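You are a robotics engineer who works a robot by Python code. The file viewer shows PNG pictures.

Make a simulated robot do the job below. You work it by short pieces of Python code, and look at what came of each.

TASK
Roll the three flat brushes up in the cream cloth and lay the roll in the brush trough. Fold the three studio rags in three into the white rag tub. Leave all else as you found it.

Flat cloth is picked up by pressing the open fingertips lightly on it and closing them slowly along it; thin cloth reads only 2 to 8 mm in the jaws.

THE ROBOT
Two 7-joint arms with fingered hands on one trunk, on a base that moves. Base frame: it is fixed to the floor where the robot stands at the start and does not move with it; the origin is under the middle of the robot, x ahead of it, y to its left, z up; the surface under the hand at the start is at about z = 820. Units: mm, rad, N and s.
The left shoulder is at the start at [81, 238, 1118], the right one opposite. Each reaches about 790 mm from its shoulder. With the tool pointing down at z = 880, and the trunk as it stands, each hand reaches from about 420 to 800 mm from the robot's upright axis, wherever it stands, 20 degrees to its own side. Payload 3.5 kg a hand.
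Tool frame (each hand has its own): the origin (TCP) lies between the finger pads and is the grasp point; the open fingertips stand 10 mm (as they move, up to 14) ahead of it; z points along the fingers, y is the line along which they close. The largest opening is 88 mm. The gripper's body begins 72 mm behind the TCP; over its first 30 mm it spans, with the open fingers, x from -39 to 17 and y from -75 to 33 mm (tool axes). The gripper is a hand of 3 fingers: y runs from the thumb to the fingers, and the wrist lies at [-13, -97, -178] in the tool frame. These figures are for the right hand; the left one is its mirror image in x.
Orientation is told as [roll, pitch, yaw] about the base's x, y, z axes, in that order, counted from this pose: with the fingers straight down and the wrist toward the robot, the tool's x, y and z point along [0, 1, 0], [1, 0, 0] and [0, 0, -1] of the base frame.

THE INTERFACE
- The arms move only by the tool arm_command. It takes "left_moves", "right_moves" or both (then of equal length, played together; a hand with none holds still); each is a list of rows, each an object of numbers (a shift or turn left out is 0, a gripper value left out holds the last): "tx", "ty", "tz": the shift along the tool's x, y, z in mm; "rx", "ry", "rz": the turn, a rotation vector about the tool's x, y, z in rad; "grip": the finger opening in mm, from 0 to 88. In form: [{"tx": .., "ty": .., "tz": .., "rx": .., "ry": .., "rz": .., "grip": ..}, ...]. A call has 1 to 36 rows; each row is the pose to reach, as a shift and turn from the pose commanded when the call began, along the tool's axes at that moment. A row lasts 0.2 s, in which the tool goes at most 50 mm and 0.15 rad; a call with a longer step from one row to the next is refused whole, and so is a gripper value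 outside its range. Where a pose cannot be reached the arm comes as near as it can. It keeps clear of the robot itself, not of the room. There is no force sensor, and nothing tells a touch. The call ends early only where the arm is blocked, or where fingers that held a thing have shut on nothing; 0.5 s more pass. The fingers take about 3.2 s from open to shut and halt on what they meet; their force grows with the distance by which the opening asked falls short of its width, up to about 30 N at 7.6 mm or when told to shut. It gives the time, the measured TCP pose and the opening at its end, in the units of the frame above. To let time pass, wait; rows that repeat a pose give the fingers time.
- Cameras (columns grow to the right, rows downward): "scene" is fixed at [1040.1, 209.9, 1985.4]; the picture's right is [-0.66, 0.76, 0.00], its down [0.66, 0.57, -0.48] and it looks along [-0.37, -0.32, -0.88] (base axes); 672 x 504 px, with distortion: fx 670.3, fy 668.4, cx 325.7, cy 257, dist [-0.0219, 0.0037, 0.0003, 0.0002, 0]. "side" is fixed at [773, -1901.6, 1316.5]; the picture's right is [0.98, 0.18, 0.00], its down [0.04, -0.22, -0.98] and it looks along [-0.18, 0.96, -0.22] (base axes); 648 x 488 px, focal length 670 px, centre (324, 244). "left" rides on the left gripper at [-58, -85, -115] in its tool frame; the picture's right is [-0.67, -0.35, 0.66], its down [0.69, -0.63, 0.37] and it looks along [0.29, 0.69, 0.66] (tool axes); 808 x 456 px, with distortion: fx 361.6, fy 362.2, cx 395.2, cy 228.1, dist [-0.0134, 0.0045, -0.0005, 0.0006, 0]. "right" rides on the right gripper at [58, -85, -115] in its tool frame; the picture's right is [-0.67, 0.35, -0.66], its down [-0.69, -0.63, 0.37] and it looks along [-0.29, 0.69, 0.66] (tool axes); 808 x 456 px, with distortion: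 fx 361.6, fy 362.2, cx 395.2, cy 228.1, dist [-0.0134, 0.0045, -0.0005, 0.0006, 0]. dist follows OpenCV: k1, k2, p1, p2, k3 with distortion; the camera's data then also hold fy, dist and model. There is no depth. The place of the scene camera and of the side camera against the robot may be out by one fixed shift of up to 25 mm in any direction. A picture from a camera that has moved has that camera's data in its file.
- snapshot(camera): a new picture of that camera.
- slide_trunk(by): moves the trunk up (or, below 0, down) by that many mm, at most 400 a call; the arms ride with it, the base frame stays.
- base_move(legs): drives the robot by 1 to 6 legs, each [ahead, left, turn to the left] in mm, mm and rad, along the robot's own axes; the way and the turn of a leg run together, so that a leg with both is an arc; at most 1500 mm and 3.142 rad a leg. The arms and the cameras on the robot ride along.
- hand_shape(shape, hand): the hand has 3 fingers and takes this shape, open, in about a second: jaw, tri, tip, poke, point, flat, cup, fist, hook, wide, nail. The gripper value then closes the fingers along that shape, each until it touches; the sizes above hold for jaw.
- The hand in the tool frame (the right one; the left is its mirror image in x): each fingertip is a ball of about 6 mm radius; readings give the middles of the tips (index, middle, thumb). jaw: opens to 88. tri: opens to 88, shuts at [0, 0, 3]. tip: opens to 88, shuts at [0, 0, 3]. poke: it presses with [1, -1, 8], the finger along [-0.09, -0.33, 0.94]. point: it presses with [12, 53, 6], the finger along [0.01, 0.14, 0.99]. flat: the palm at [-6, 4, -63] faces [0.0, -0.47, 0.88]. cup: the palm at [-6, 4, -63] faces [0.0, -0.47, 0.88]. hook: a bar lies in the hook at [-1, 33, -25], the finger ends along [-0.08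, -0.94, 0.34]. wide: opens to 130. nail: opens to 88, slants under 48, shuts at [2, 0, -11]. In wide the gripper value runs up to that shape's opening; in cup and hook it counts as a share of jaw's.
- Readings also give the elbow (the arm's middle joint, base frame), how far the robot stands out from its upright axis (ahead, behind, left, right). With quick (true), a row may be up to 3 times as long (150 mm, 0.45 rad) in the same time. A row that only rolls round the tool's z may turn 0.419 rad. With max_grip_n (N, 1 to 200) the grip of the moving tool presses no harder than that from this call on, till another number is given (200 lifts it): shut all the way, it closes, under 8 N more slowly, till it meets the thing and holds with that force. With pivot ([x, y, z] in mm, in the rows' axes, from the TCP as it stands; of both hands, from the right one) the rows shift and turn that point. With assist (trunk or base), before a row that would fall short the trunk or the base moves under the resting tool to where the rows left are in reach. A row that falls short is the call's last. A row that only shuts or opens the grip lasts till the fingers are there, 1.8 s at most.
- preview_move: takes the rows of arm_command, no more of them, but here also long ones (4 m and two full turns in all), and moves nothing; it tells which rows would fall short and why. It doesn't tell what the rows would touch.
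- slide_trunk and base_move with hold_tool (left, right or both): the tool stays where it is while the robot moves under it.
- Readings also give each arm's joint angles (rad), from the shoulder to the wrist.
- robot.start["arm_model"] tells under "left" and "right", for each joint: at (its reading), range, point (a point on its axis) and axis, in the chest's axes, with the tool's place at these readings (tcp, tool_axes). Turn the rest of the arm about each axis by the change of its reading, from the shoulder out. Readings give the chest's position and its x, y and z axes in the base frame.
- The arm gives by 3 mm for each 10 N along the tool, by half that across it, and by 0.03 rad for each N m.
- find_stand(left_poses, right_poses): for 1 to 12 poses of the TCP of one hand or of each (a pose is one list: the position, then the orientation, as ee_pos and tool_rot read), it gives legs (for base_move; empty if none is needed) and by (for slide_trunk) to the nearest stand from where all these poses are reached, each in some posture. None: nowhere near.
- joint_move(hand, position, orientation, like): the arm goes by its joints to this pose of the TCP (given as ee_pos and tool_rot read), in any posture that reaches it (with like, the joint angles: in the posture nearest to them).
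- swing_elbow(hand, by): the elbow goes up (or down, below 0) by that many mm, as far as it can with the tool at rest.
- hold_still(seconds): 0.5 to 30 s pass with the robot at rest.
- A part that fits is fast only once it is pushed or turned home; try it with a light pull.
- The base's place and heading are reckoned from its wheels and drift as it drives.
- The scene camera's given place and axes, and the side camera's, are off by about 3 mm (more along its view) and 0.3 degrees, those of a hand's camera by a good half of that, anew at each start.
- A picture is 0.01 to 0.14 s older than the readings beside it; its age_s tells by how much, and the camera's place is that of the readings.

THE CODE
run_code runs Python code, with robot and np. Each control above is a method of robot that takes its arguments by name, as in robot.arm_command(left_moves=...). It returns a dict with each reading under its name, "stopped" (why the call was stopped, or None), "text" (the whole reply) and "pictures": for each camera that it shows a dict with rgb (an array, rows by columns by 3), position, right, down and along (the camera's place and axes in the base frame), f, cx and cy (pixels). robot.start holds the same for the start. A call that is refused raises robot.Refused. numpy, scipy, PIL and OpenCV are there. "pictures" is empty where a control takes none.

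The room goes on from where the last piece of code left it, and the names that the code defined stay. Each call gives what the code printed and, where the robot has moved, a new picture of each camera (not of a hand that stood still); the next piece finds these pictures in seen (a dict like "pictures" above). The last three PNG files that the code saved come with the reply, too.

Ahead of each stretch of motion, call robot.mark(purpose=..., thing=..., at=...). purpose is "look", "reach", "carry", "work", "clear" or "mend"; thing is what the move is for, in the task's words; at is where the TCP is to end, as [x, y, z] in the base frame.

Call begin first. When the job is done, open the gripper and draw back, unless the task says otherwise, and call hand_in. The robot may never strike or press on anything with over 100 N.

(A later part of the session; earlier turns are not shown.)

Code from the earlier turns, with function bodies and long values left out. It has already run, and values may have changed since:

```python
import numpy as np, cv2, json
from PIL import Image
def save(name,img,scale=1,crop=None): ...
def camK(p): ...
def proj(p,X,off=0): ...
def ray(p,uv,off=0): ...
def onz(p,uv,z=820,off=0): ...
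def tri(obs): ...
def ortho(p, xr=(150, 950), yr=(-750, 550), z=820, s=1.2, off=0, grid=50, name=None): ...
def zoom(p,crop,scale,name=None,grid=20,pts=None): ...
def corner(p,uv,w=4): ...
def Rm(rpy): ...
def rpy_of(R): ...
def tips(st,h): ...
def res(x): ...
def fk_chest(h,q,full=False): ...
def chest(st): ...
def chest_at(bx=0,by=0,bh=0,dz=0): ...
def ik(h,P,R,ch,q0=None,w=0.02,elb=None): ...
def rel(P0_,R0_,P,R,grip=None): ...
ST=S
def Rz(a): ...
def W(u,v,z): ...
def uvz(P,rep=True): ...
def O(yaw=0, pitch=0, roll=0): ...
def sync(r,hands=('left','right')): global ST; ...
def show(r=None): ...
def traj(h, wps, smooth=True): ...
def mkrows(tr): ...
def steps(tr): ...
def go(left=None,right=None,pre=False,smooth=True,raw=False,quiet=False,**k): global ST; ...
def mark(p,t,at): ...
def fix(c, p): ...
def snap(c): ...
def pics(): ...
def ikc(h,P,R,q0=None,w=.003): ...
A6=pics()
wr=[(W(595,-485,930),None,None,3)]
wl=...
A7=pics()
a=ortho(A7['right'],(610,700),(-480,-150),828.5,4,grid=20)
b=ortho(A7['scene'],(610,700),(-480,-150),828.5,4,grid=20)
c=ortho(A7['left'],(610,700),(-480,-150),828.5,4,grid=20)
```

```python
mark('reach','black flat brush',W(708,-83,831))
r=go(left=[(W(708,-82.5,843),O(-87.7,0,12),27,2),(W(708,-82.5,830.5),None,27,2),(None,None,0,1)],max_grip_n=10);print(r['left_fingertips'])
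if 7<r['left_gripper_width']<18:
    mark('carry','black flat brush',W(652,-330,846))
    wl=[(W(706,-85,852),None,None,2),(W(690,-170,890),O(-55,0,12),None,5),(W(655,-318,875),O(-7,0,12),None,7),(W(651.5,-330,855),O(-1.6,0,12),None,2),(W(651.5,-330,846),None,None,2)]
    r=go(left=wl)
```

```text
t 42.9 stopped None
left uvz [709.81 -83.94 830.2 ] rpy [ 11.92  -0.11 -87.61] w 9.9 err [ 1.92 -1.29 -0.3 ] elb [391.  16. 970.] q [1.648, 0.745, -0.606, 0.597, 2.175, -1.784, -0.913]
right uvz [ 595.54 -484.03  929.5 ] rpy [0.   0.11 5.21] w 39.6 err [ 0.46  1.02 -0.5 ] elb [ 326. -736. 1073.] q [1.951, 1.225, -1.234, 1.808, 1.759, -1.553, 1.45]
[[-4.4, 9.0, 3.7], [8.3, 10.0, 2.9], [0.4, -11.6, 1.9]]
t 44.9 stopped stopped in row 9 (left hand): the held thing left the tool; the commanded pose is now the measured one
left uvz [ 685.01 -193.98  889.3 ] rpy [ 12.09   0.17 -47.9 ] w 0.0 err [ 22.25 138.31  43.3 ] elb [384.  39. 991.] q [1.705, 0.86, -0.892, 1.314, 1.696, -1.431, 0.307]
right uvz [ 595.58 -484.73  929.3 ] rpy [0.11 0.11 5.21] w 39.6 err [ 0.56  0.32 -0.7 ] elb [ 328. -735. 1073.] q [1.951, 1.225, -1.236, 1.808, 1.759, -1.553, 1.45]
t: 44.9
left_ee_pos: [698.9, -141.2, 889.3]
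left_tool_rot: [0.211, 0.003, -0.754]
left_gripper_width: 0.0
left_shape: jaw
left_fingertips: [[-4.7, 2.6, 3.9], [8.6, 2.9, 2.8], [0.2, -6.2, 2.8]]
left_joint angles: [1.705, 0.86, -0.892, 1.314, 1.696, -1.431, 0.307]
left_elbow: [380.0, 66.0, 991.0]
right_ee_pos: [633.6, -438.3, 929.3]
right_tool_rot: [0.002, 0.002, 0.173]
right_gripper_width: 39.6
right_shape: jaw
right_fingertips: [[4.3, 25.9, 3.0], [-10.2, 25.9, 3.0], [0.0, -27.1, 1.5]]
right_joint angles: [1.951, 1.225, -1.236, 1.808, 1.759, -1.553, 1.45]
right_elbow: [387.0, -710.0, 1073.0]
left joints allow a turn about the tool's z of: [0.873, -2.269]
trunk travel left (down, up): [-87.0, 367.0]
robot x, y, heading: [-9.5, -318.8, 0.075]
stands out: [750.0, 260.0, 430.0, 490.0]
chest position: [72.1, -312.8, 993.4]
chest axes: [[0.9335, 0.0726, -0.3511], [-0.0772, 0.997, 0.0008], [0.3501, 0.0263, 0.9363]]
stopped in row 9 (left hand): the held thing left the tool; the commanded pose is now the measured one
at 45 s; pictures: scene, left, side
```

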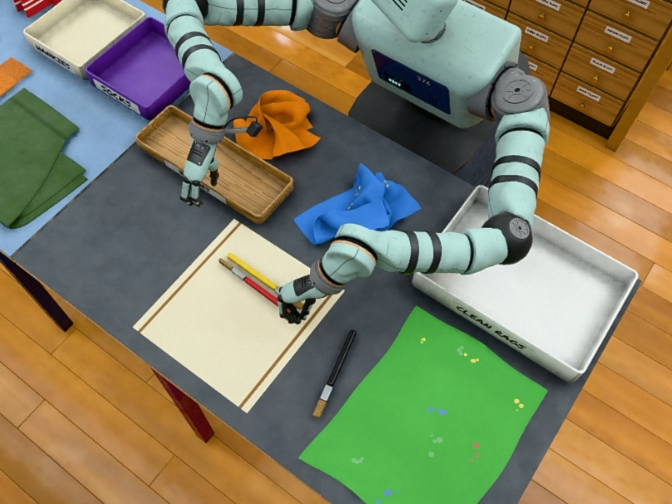

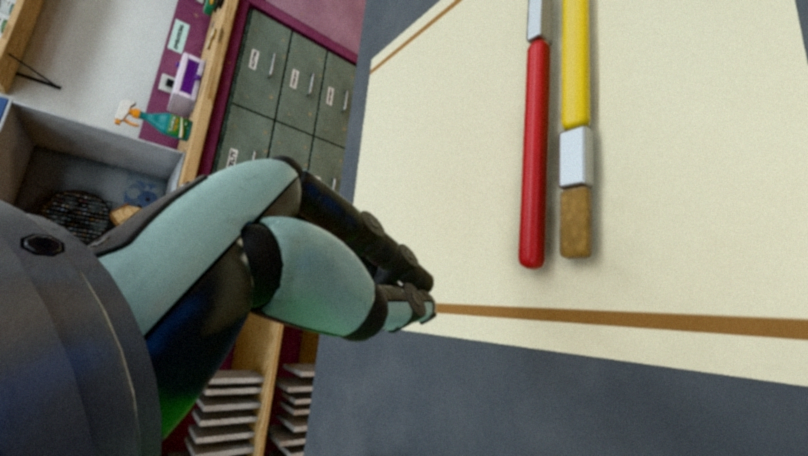

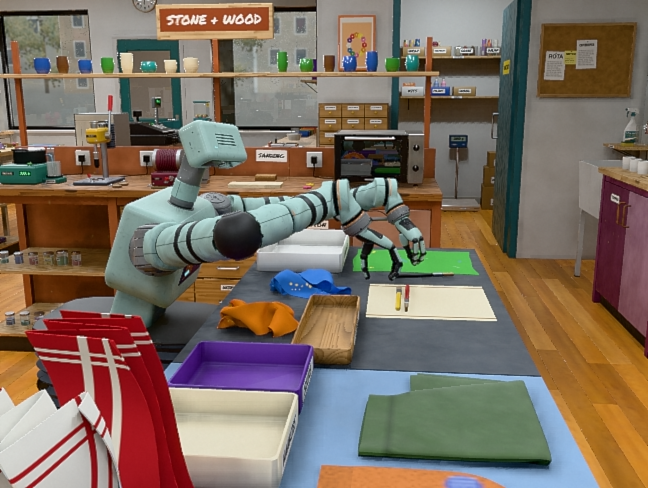

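```python
sync(ST,['left']);A8=pics()
ortho(A8['scene'],(580,850),(-200,-20),826,4,grid=20,name='o1.png')
zoom(A8['side'],(370,255,490,295),12,'z3.png',10)
print(onz(A8['scene'],[(353.5,330.5),(329.5,385),(317,416)],826))
```

```text
[[ 626.39 -109.1   826.  ]
 [ 738.9   -83.12  826.  ]
 [ 797.79  -67.59  826.  ]]
at 45 s; pictures: o1.png, z3.png
```

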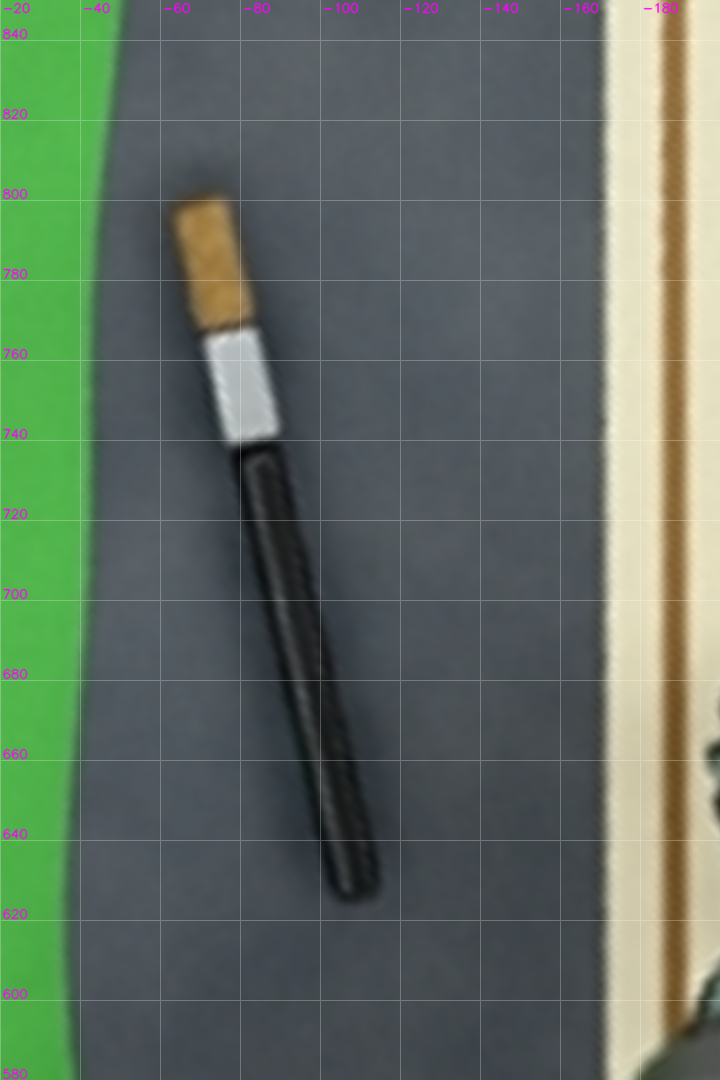

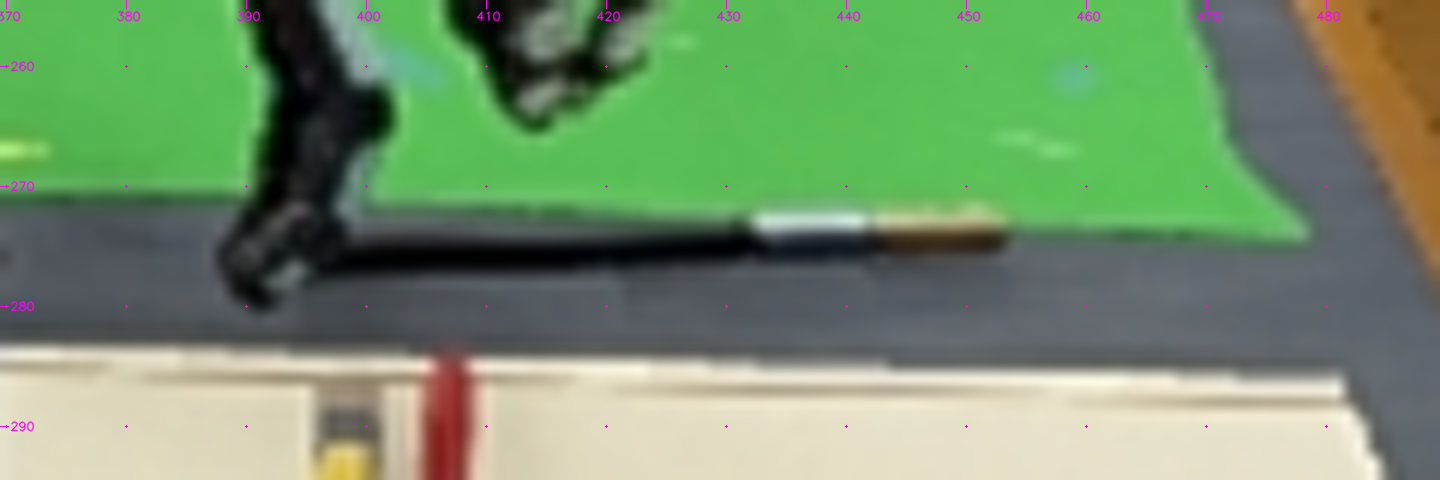

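```python
wl=[(W(706,-105,872),O(-72,0,6),27,5),(W(711,-90.5,852),O(-77,0,4),27,3)]
if 'every row' in go(left=wl+[(W(711,-90.5,829),None,27,3)],pre=True):
    mark('mend','black flat brush',W(711,-90.5,829))
    r=go(left=wl)
    p=snap('left');ortho(p,(600,850),(-160,-20),826,4,grid=20,name='o1.png')
```

```text
{'left': (11, 25.4, 0.087)}
every row is in reach
t 47.0 stopped None
left uvz [713.39 -89.25 852.  ] rpy [  4.01   0.23 -76.89] w 26.0 err [2.28 1.44 0.  ] elb [ 401.  -16. 1003.] q [1.789, 0.679, -0.674, 0.367, 2.189, -1.82, -0.749]
right uvz [ 595.45 -483.92  929.5 ] rpy [0.   0.11 5.21] w 39.6 err [ 0.36  1.12 -0.5 ] elb [ 326. -736. 1073.] q [1.951, 1.225, -1.234, 1.81, 1.759, -1.553, 1.45]
at 47 s; pictures: scene, left, side, o1.png
```

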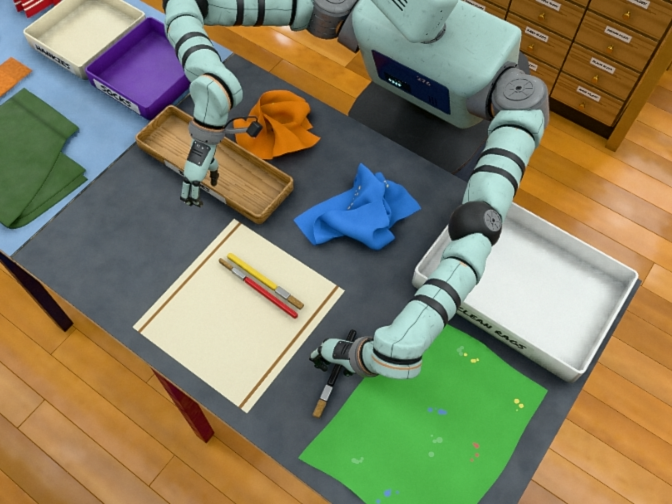

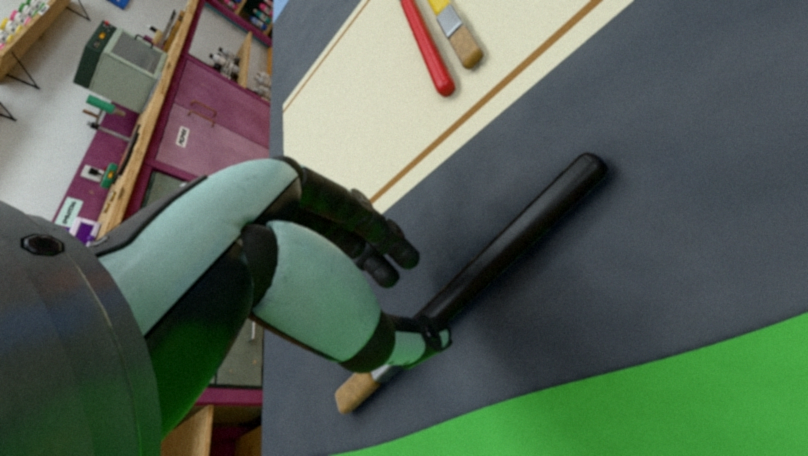

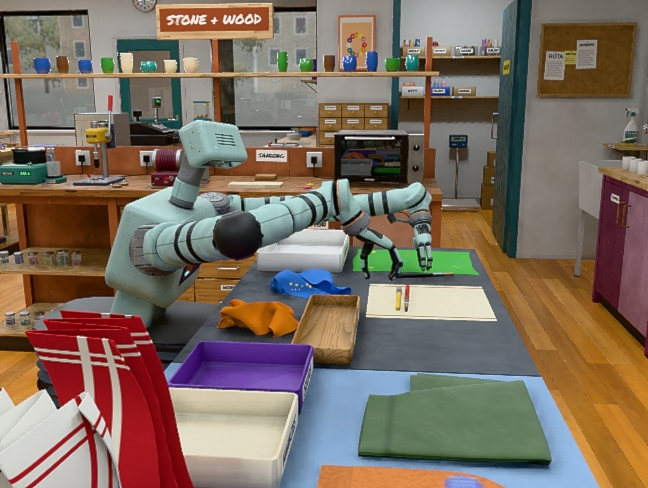

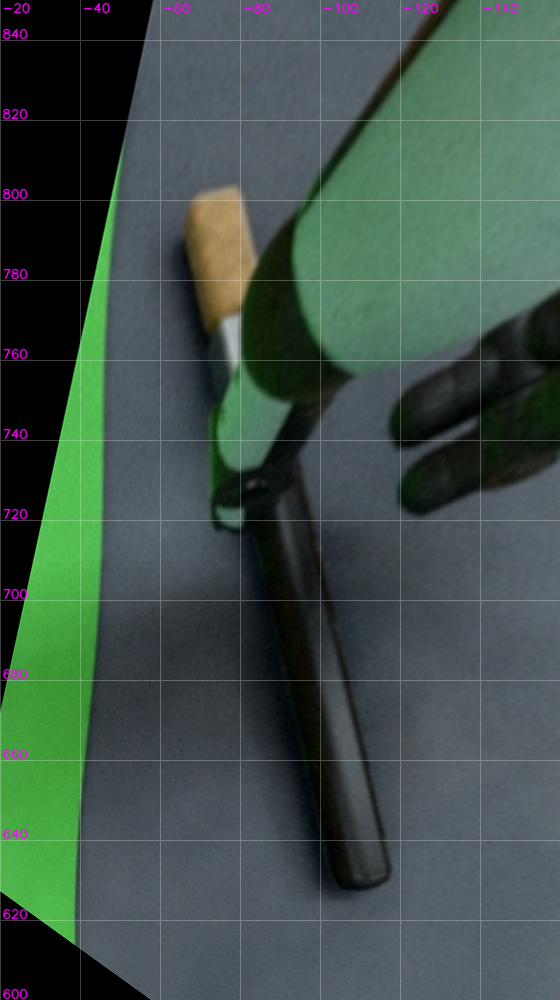

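```python
mark('mend','black flat brush',W(711,-92.5,828.5))
r=go(left=[(W(711,-92.5,838),O(-77.5,0,4),27,2),(W(711,-92.5,828.5),None,27,2),(None,None,0,1)],max_grip_n=6);print(r['left_fingertips'])
if 7<r['left_gripper_width']<18:
    mark('carry','black flat brush',W(653,-313,870))
    wl=[(W(709,-94,853),None,None,3),(W(690,-165,882),O(-52,0,4),None,5),(W(655,-303,872),O(-7,0,4),None,7),(W(651.5,-312,857),O(-1.6,0,4),None,2)]
    r=go(left=wl)
```

```text
t 49.6 stopped None
left uvz [714.02 -91.31 829.3 ] rpy [  3.9    0.17 -77.41] w 8.3 err [2.91 1.43 0.8 ] elb [402. -21. 994.] q [1.766, 0.654, -0.667, 0.332, 2.168, -1.785, -0.808]
right uvz [ 595.53 -484.22  929.4 ] rpy [0.   0.11 5.21] w 39.6 err [ 0.46  0.82 -0.6 ] elb [ 327. -735. 1073.] q [1.951, 1.225, -1.236, 1.808, 1.758, -1.553, 1.45]
[[-5.0, 9.3, 4.5], [9.0, 12.2, 3.5], [0.4, -10.7, 2.6]]
t 53.5 stopped None
left uvz [ 651.87 -312.66  856.9 ] rpy [ 4.01  0.   -1.78] w 8.1 err [ 0.43 -0.63 -0.1 ] elb [ 407.  -60. 1012.] q [1.899, 0.574, -1.201, 1.316, 1.497, -1.723, 1.641]
right uvz [ 595.78 -484.85  929.3 ] rpy [0.11 0.11 5.21] w 39.6 err [ 0.76  0.22 -0.7 ] elb [ 327. -735. 1073.] q [1.951, 1.225, -1.236, 1.808, 1.759, -1.553, 1.45]
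at 53 s; pictures: scene, left, side
```

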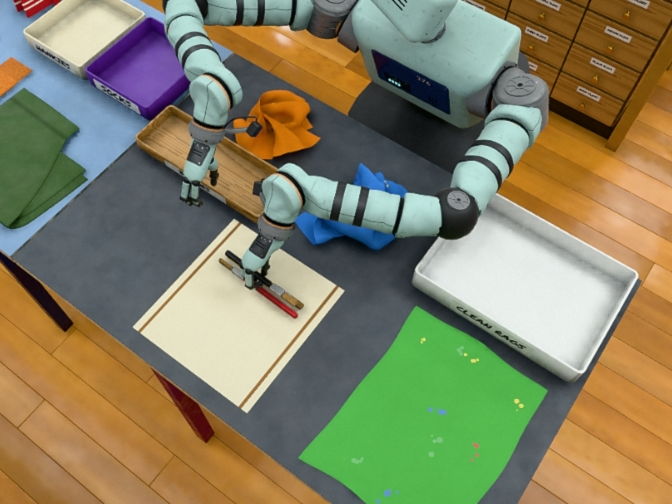

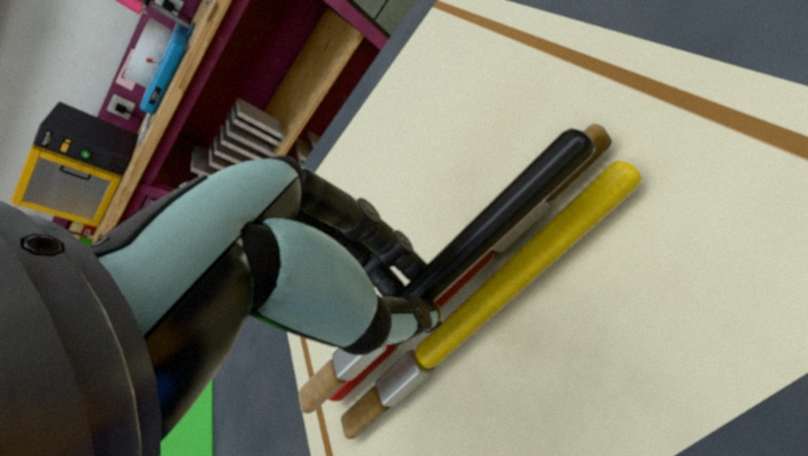

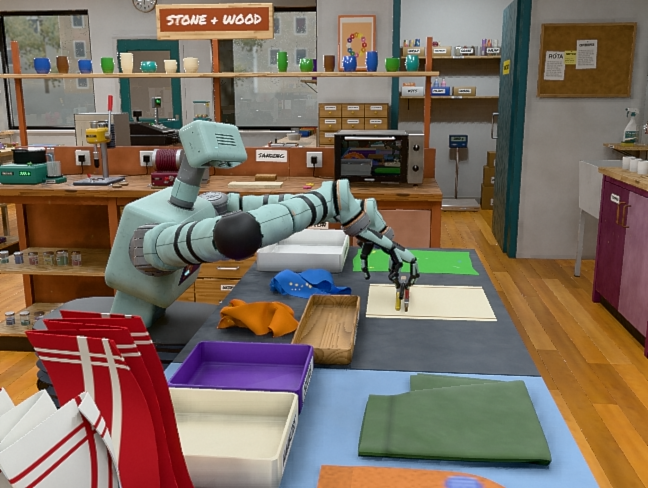

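```python
A9=pics();A9['right']=snap('right')
a=ortho(A9['left'],(620,690),(-440,-180),853,4,grid=20)
b=ortho(A9['right'],(620,690),(-440,-180),853,4,grid=20)
c=ortho(A9['scene'],(620,690),(-440,-180),853,4,grid=20)
Image.fromarray(np.vstack([a,b,c])).save('o2.png')
```

```text
at 53 s; pictures: o2.png
```

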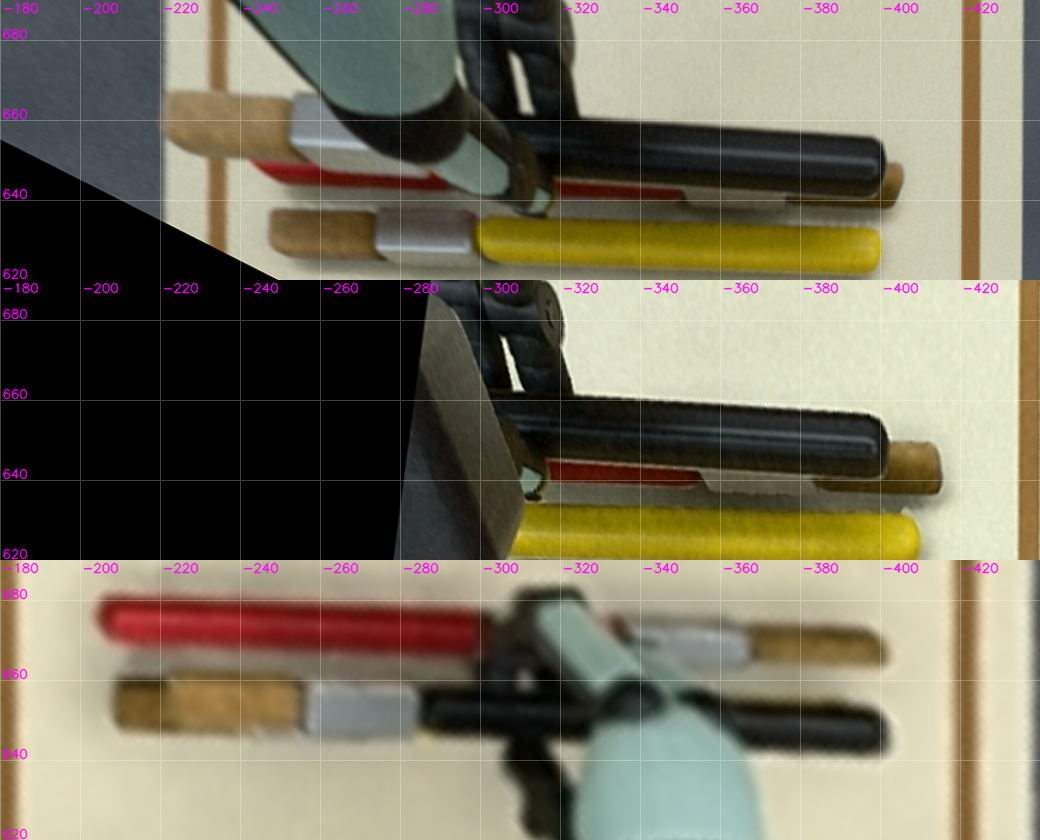

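```python
mark('carry','black flat brush',W(652,-313,845))
r=go(left=[(W(652,-313,845),O(-0.6,0,4),None,3)])
wl=[(None,None,20,1),(W(652,-311,866),None,24,2),(W(615,-250,872),O(0,-1,0),30,4),(W(591,-231,850),O(0,-2,0),32,3)]
wr=[(None,None,None,1),(W(596,-478,925),None,None,2),(W(598,-420,885),O(0,-1,0),34,4),(W(591,-397,850),O(0,-2,0),32,3)]
if 'every row' in go(left=wl,right=wr,pre=True):
    mark('reach','cream cloth near edge',W(591,-231,830))
    r=go(left=wl,right=wr);print(r['left_fingertips'],r['right_fingertips'])
```

```text
t 55.1 stopped None
left uvz [ 653.27 -311.58  844.8 ] rpy [ 4.13  0.11 -0.8 ] w 8.1 err [ 1.15  1.52 -0.2 ] elb [ 408.  -62. 1006.] q [1.881, 0.565, -1.211, 1.307, 1.477, -1.714, 1.656]
right uvz [ 595.78 -484.75  929.2 ] rpy [0.11 0.11 5.21] w 39.6 err [ 0.76  0.32 -0.8 ] elb [ 326. -736. 1073.] q [1.951, 1.225, -1.234, 1.808, 1.759, -1.553, 1.45]
{'left': (10, 23.4, 0.018), 'right': (10, 21.3, 0.022)}
every row is in reach
t 59.0 stopped None
left uvz [ 592.21 -230.4   849.4 ] rpy [-0.   -1.78 -0.  ] w 32.0 err [ 1.16  0.7  -0.6 ] elb [ 379.   49. 1013.] q [1.791, 0.937, -1.196, 1.831, 1.504, -1.724, 1.854]
right uvz [ 591.04 -397.26  849.7 ] rpy [-0.11 -2.01  0.28] w 32.7 err [ 0.06 -0.26 -0.3 ] elb [ 374. -676. 1042.] q [1.911, 0.962, -1.356, 1.833, 1.51, -1.595, 1.852]
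[[-4.6, 21.0, 3.1], [8.8, 21.9, 3.2], [-0.4, -21.9, 2.3]] [[3.8, 21.4, 3.3], [-8.4, 21.0, 3.0], [-0.1, -23.2, 2.2]]
at 59 s; pictures: scene, right, left, side
```

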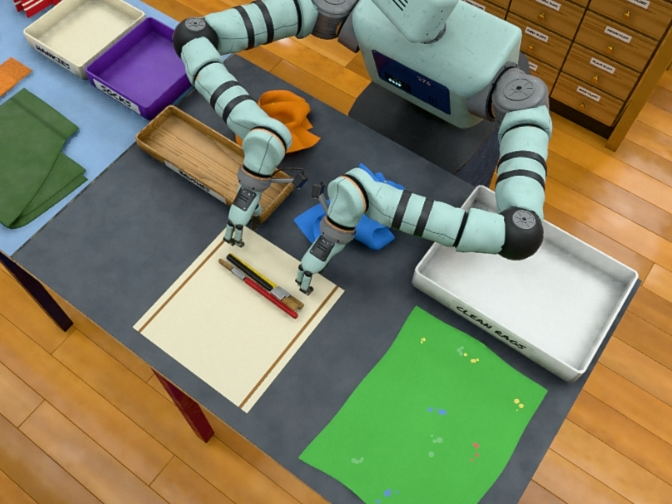

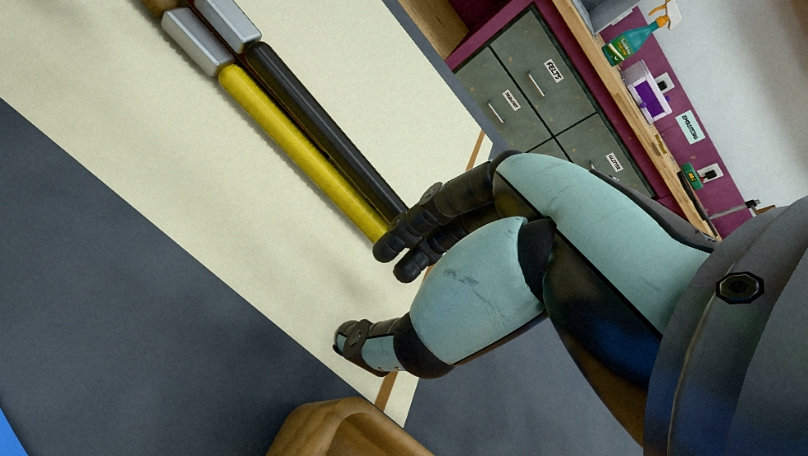

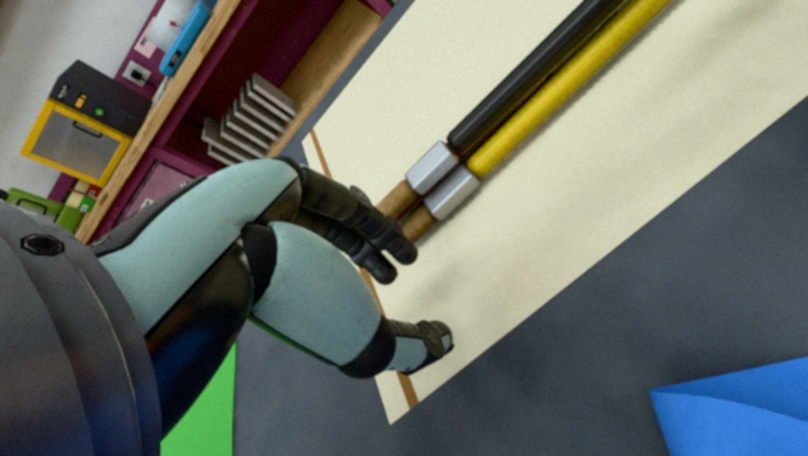

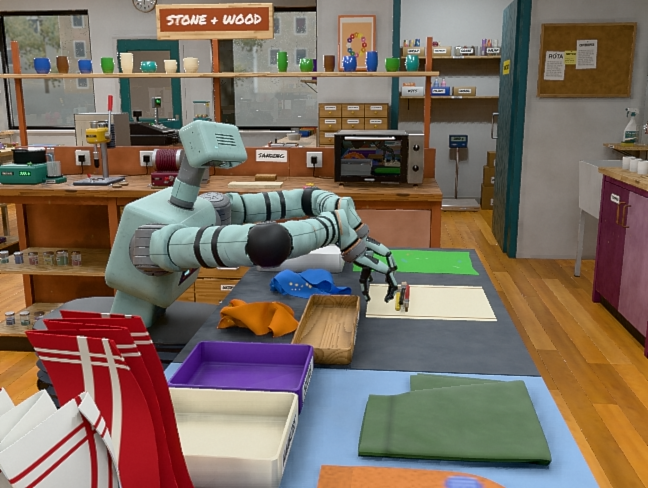

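```python
VL,VR=-231,-397
def both(f,**k): return go(left=f(VL),right=f(VR),**k)
mark('reach','cream cloth near edge',W(593,VL,829.5))
r=both(lambda v:[(W(593,v,838),None,32,1),(W(593,v,829.5),None,32,2),(None,None,32,1),(None,None,0,8),(None,None,0,2)],max_grip_n=15)
print(r['left_fingertips'],r['right_fingertips'])
```

```text
t 63.0 stopped None
left uvz [ 594.11 -230.46  829.  ] rpy [-0.   -1.78 -0.  ] w 4.1 err [ 1.07  0.63 -0.5 ] elb [ 379.   49. 1001.] q [1.751, 0.923, -1.208, 1.826, 1.447, -1.695, 1.852]
right uvz [ 593.05 -397.23  829.1 ] rpy [-0.11 -2.01  0.28] w 5.5 err [ 0.06 -0.22 -0.4 ] elb [ 376. -675. 1030.] q [1.871, 0.946, -1.368, 1.827, 1.452, -1.569, 1.857]
[[-2.7, 8.1, 3.6], [10.0, 2.5, 1.0], [0.4, -1.9, -0.5]] [[5.1, 4.2, 1.7], [-8.5, 5.7, 0.4], [0.2, 3.5, -1.8]]
at 63 s; pictures: scene, right, left, side
```

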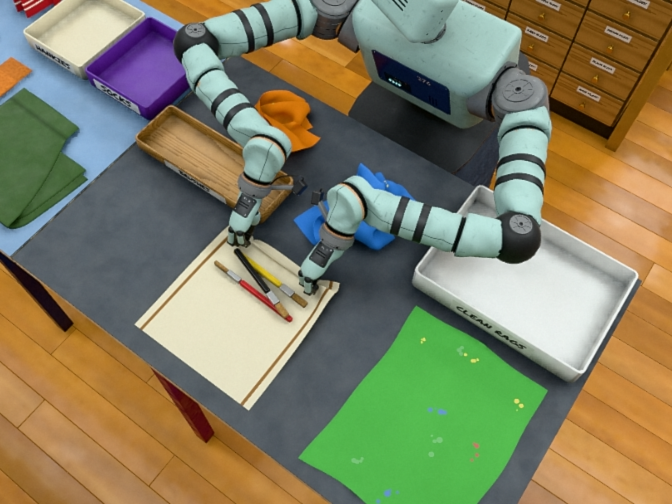

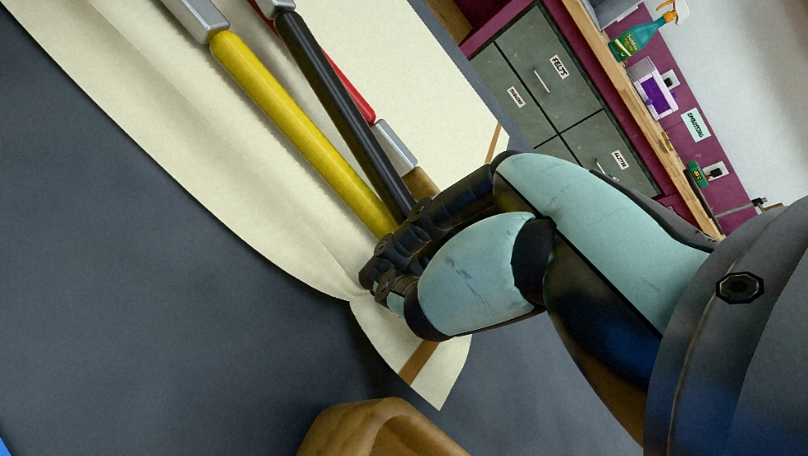

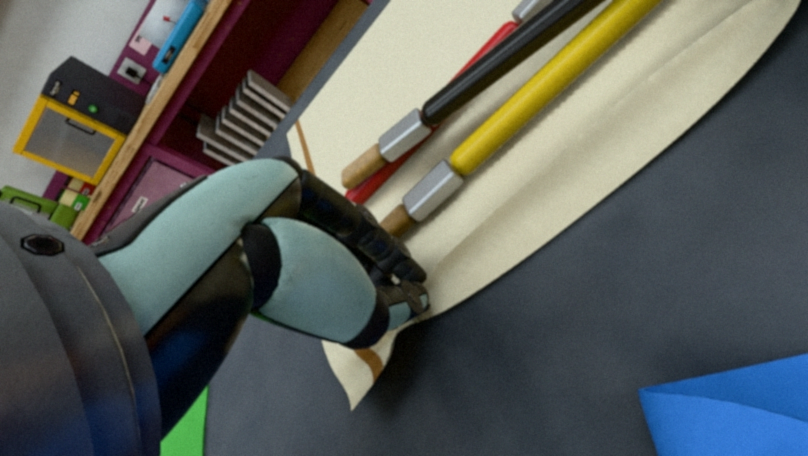

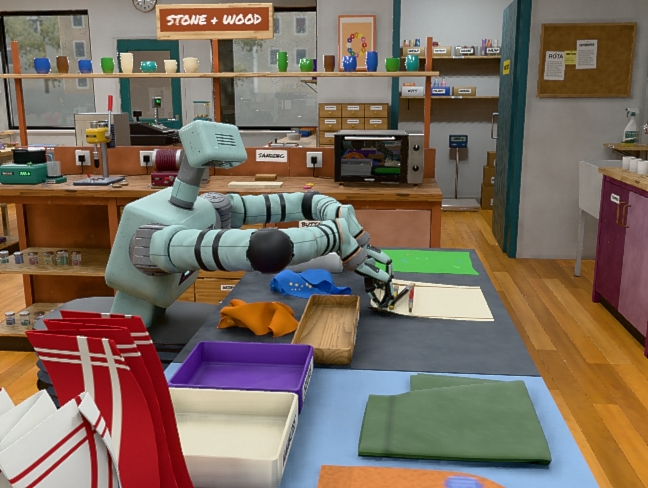

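```python
B=pics()
ortho(B['scene'],(520,900),(-500,-130),826,3,grid=20,name='o1.png')
zoom(B['right'],(240,170,520,430),4,'z1.png');zoom(B['left'],(290,180,520,430),4,'z2.png');
```

```text
at 63 s; pictures: o1.png, z1.png, z2.png
```

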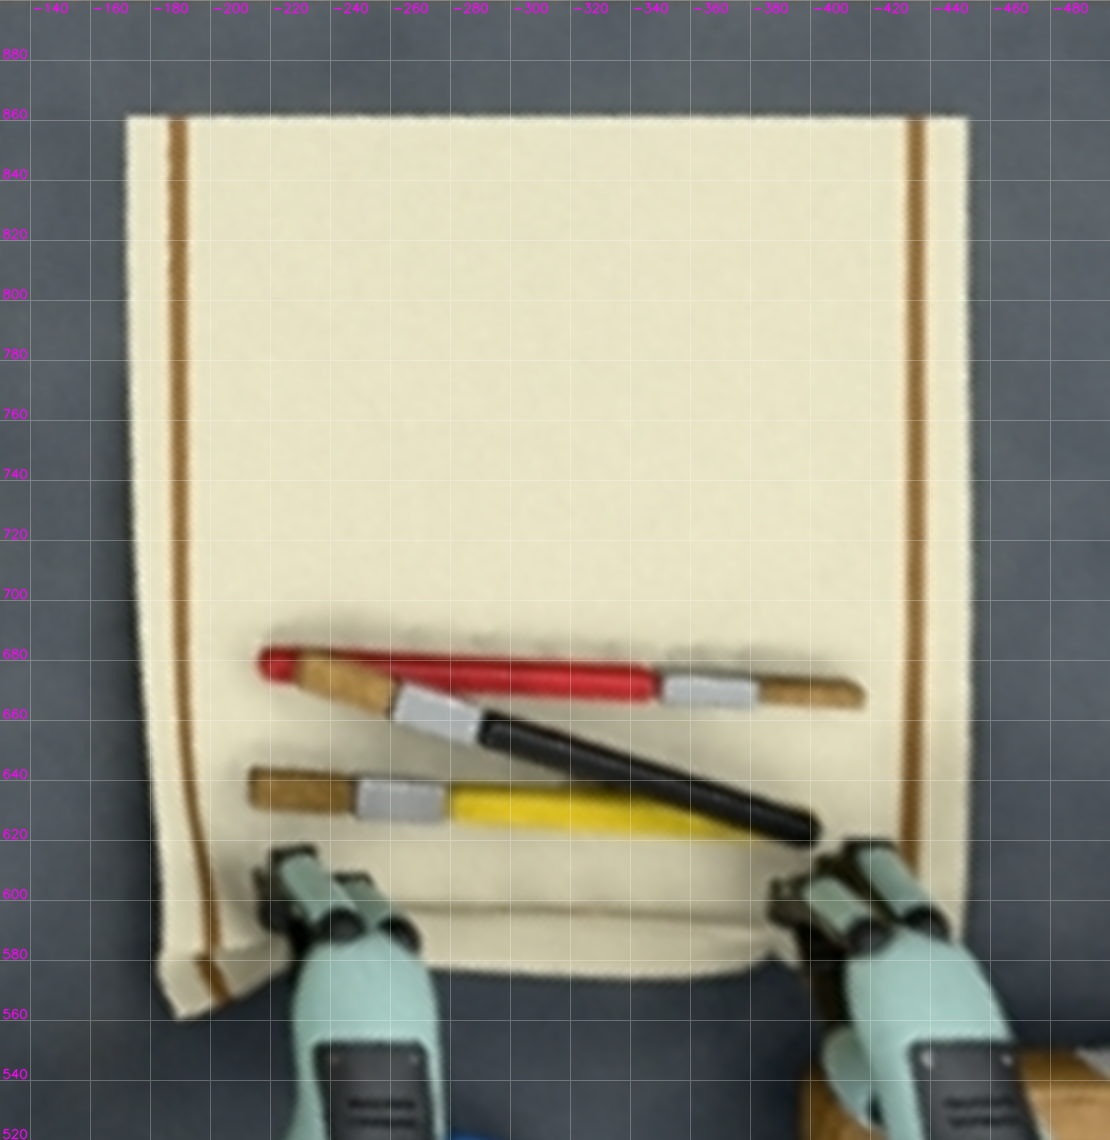

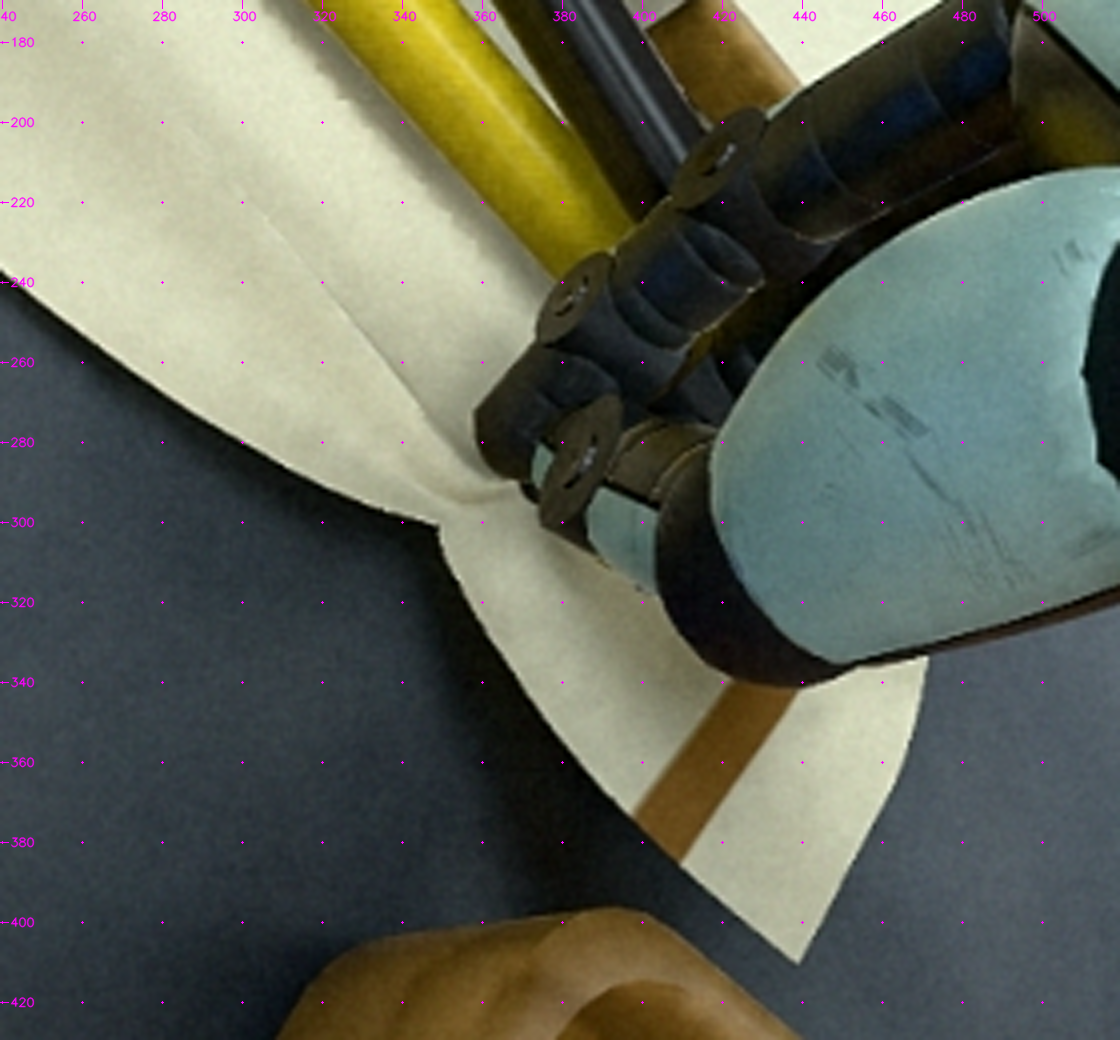

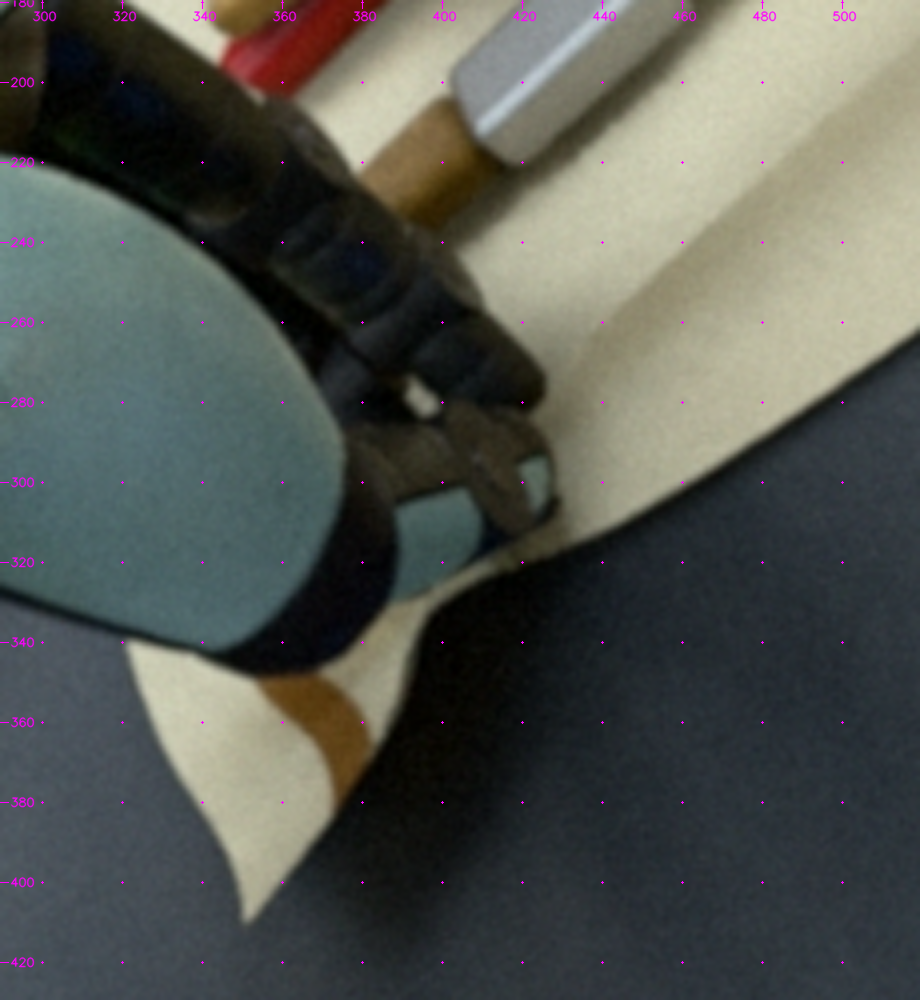

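```python
f=lambda v:[(W(595,v,850),O(0,4,0),None,3),(W(606,v,885),O(0,18,0),None,5)]
if 'every row' in both(f,pre=True):
    mark('work','cream cloth',W(606,VL,885))
    r=both(f)
```

```text
{'left': (8, 7.7, 0.049), 'right': (8, 7.7, 0.049)}
every row is in reach
t 69.3 stopped None
left uvz [ 607.37 -230.34  884.4 ] rpy [ 0.   17.99 -0.  ] w 4.1 err [ 1.31  0.77 -0.6 ] elb [ 393.    8. 1040.] q [1.925, 0.82, -1.18, 1.4, 1.986, -1.881, 1.604]
right uvz [ 606.64 -396.64  884.4 ] rpy [ 0.   18.22  0.23] w 0.0 err [ 0.61  0.41 -0.6 ] elb [ 386. -634. 1062.] q [2.012, 0.834, -1.323, 1.391, 2.026, -1.761, 1.548]
at 69 s; pictures: scene, right, left, side
```

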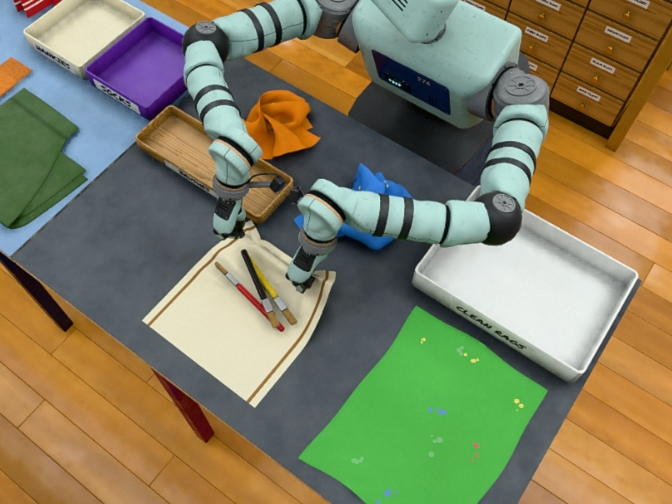

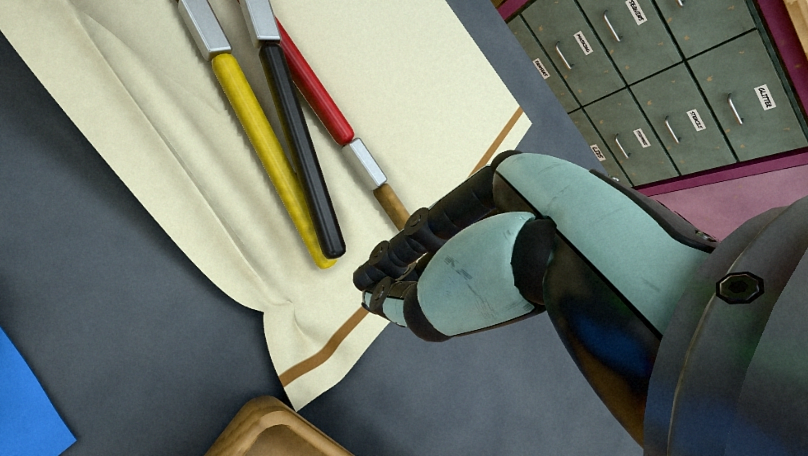

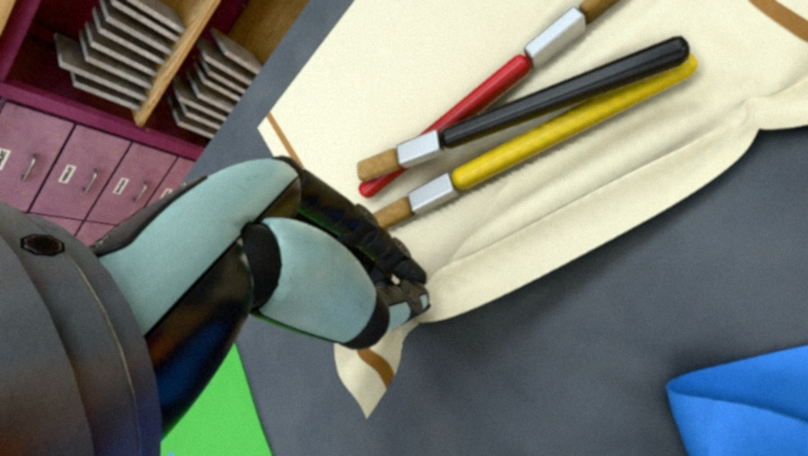

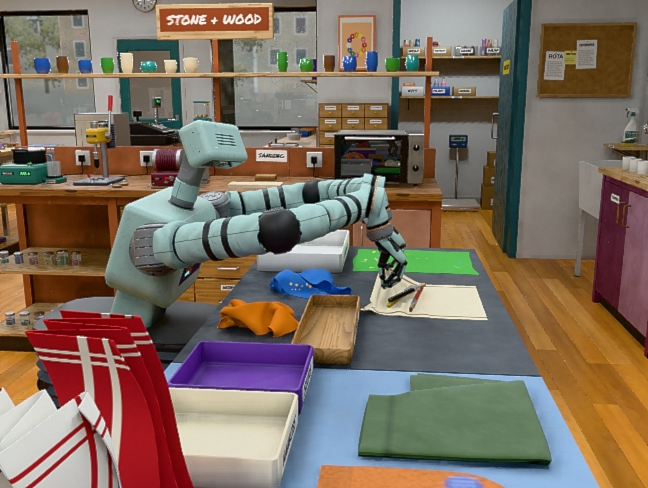

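```python
B=pics();print(ST['left_fingertips'],ST['right_fingertips'])
ortho(B['scene'],(500,880),(-500,-130),826,3,grid=20,name='o1.png')
zoom(B['side'],(340,250,460,330),10,'z1.png',10)
print('notch',tri([(B['right'],(263,312)),(B['left'],(759,129))]))
print('yellow end',tri([(B['right'],(327,265)),(B['left'],(695,65))]),'black end',tri([(B['right'],(336,252)),(B['left'],(683,46))]))
print('corner',onz(B['right'],[(297,411)],823))
zoom(B['right'],(150,150,450,430),4,'z2.png');
```

```text
[[-3.9, 7.3, 2.7], [10.0, 2.5, 1.0], [-0.1, -3.5, 0.2]] [[5.9, 4.0, 3.5], [-9.9, 1.0, 3.1], [-1.1, -0.7, 1.1]]
notch (array([ 578.71, -377.1 ,  819.68]), [1.030573572535478, 1.030573572535561])
yellow end (array([ 620.39, -388.75,  814.78]), [0.4384622035652607, 0.4384622035650795]) black end (array([ 624.32, -383.46,  833.9 ]), [0.1993770756670484, 0.19937707566721807])
corner [[ 550.39 -423.84  823.  ]]
at 69 s; pictures: o1.png, z1.png, z2.png
```

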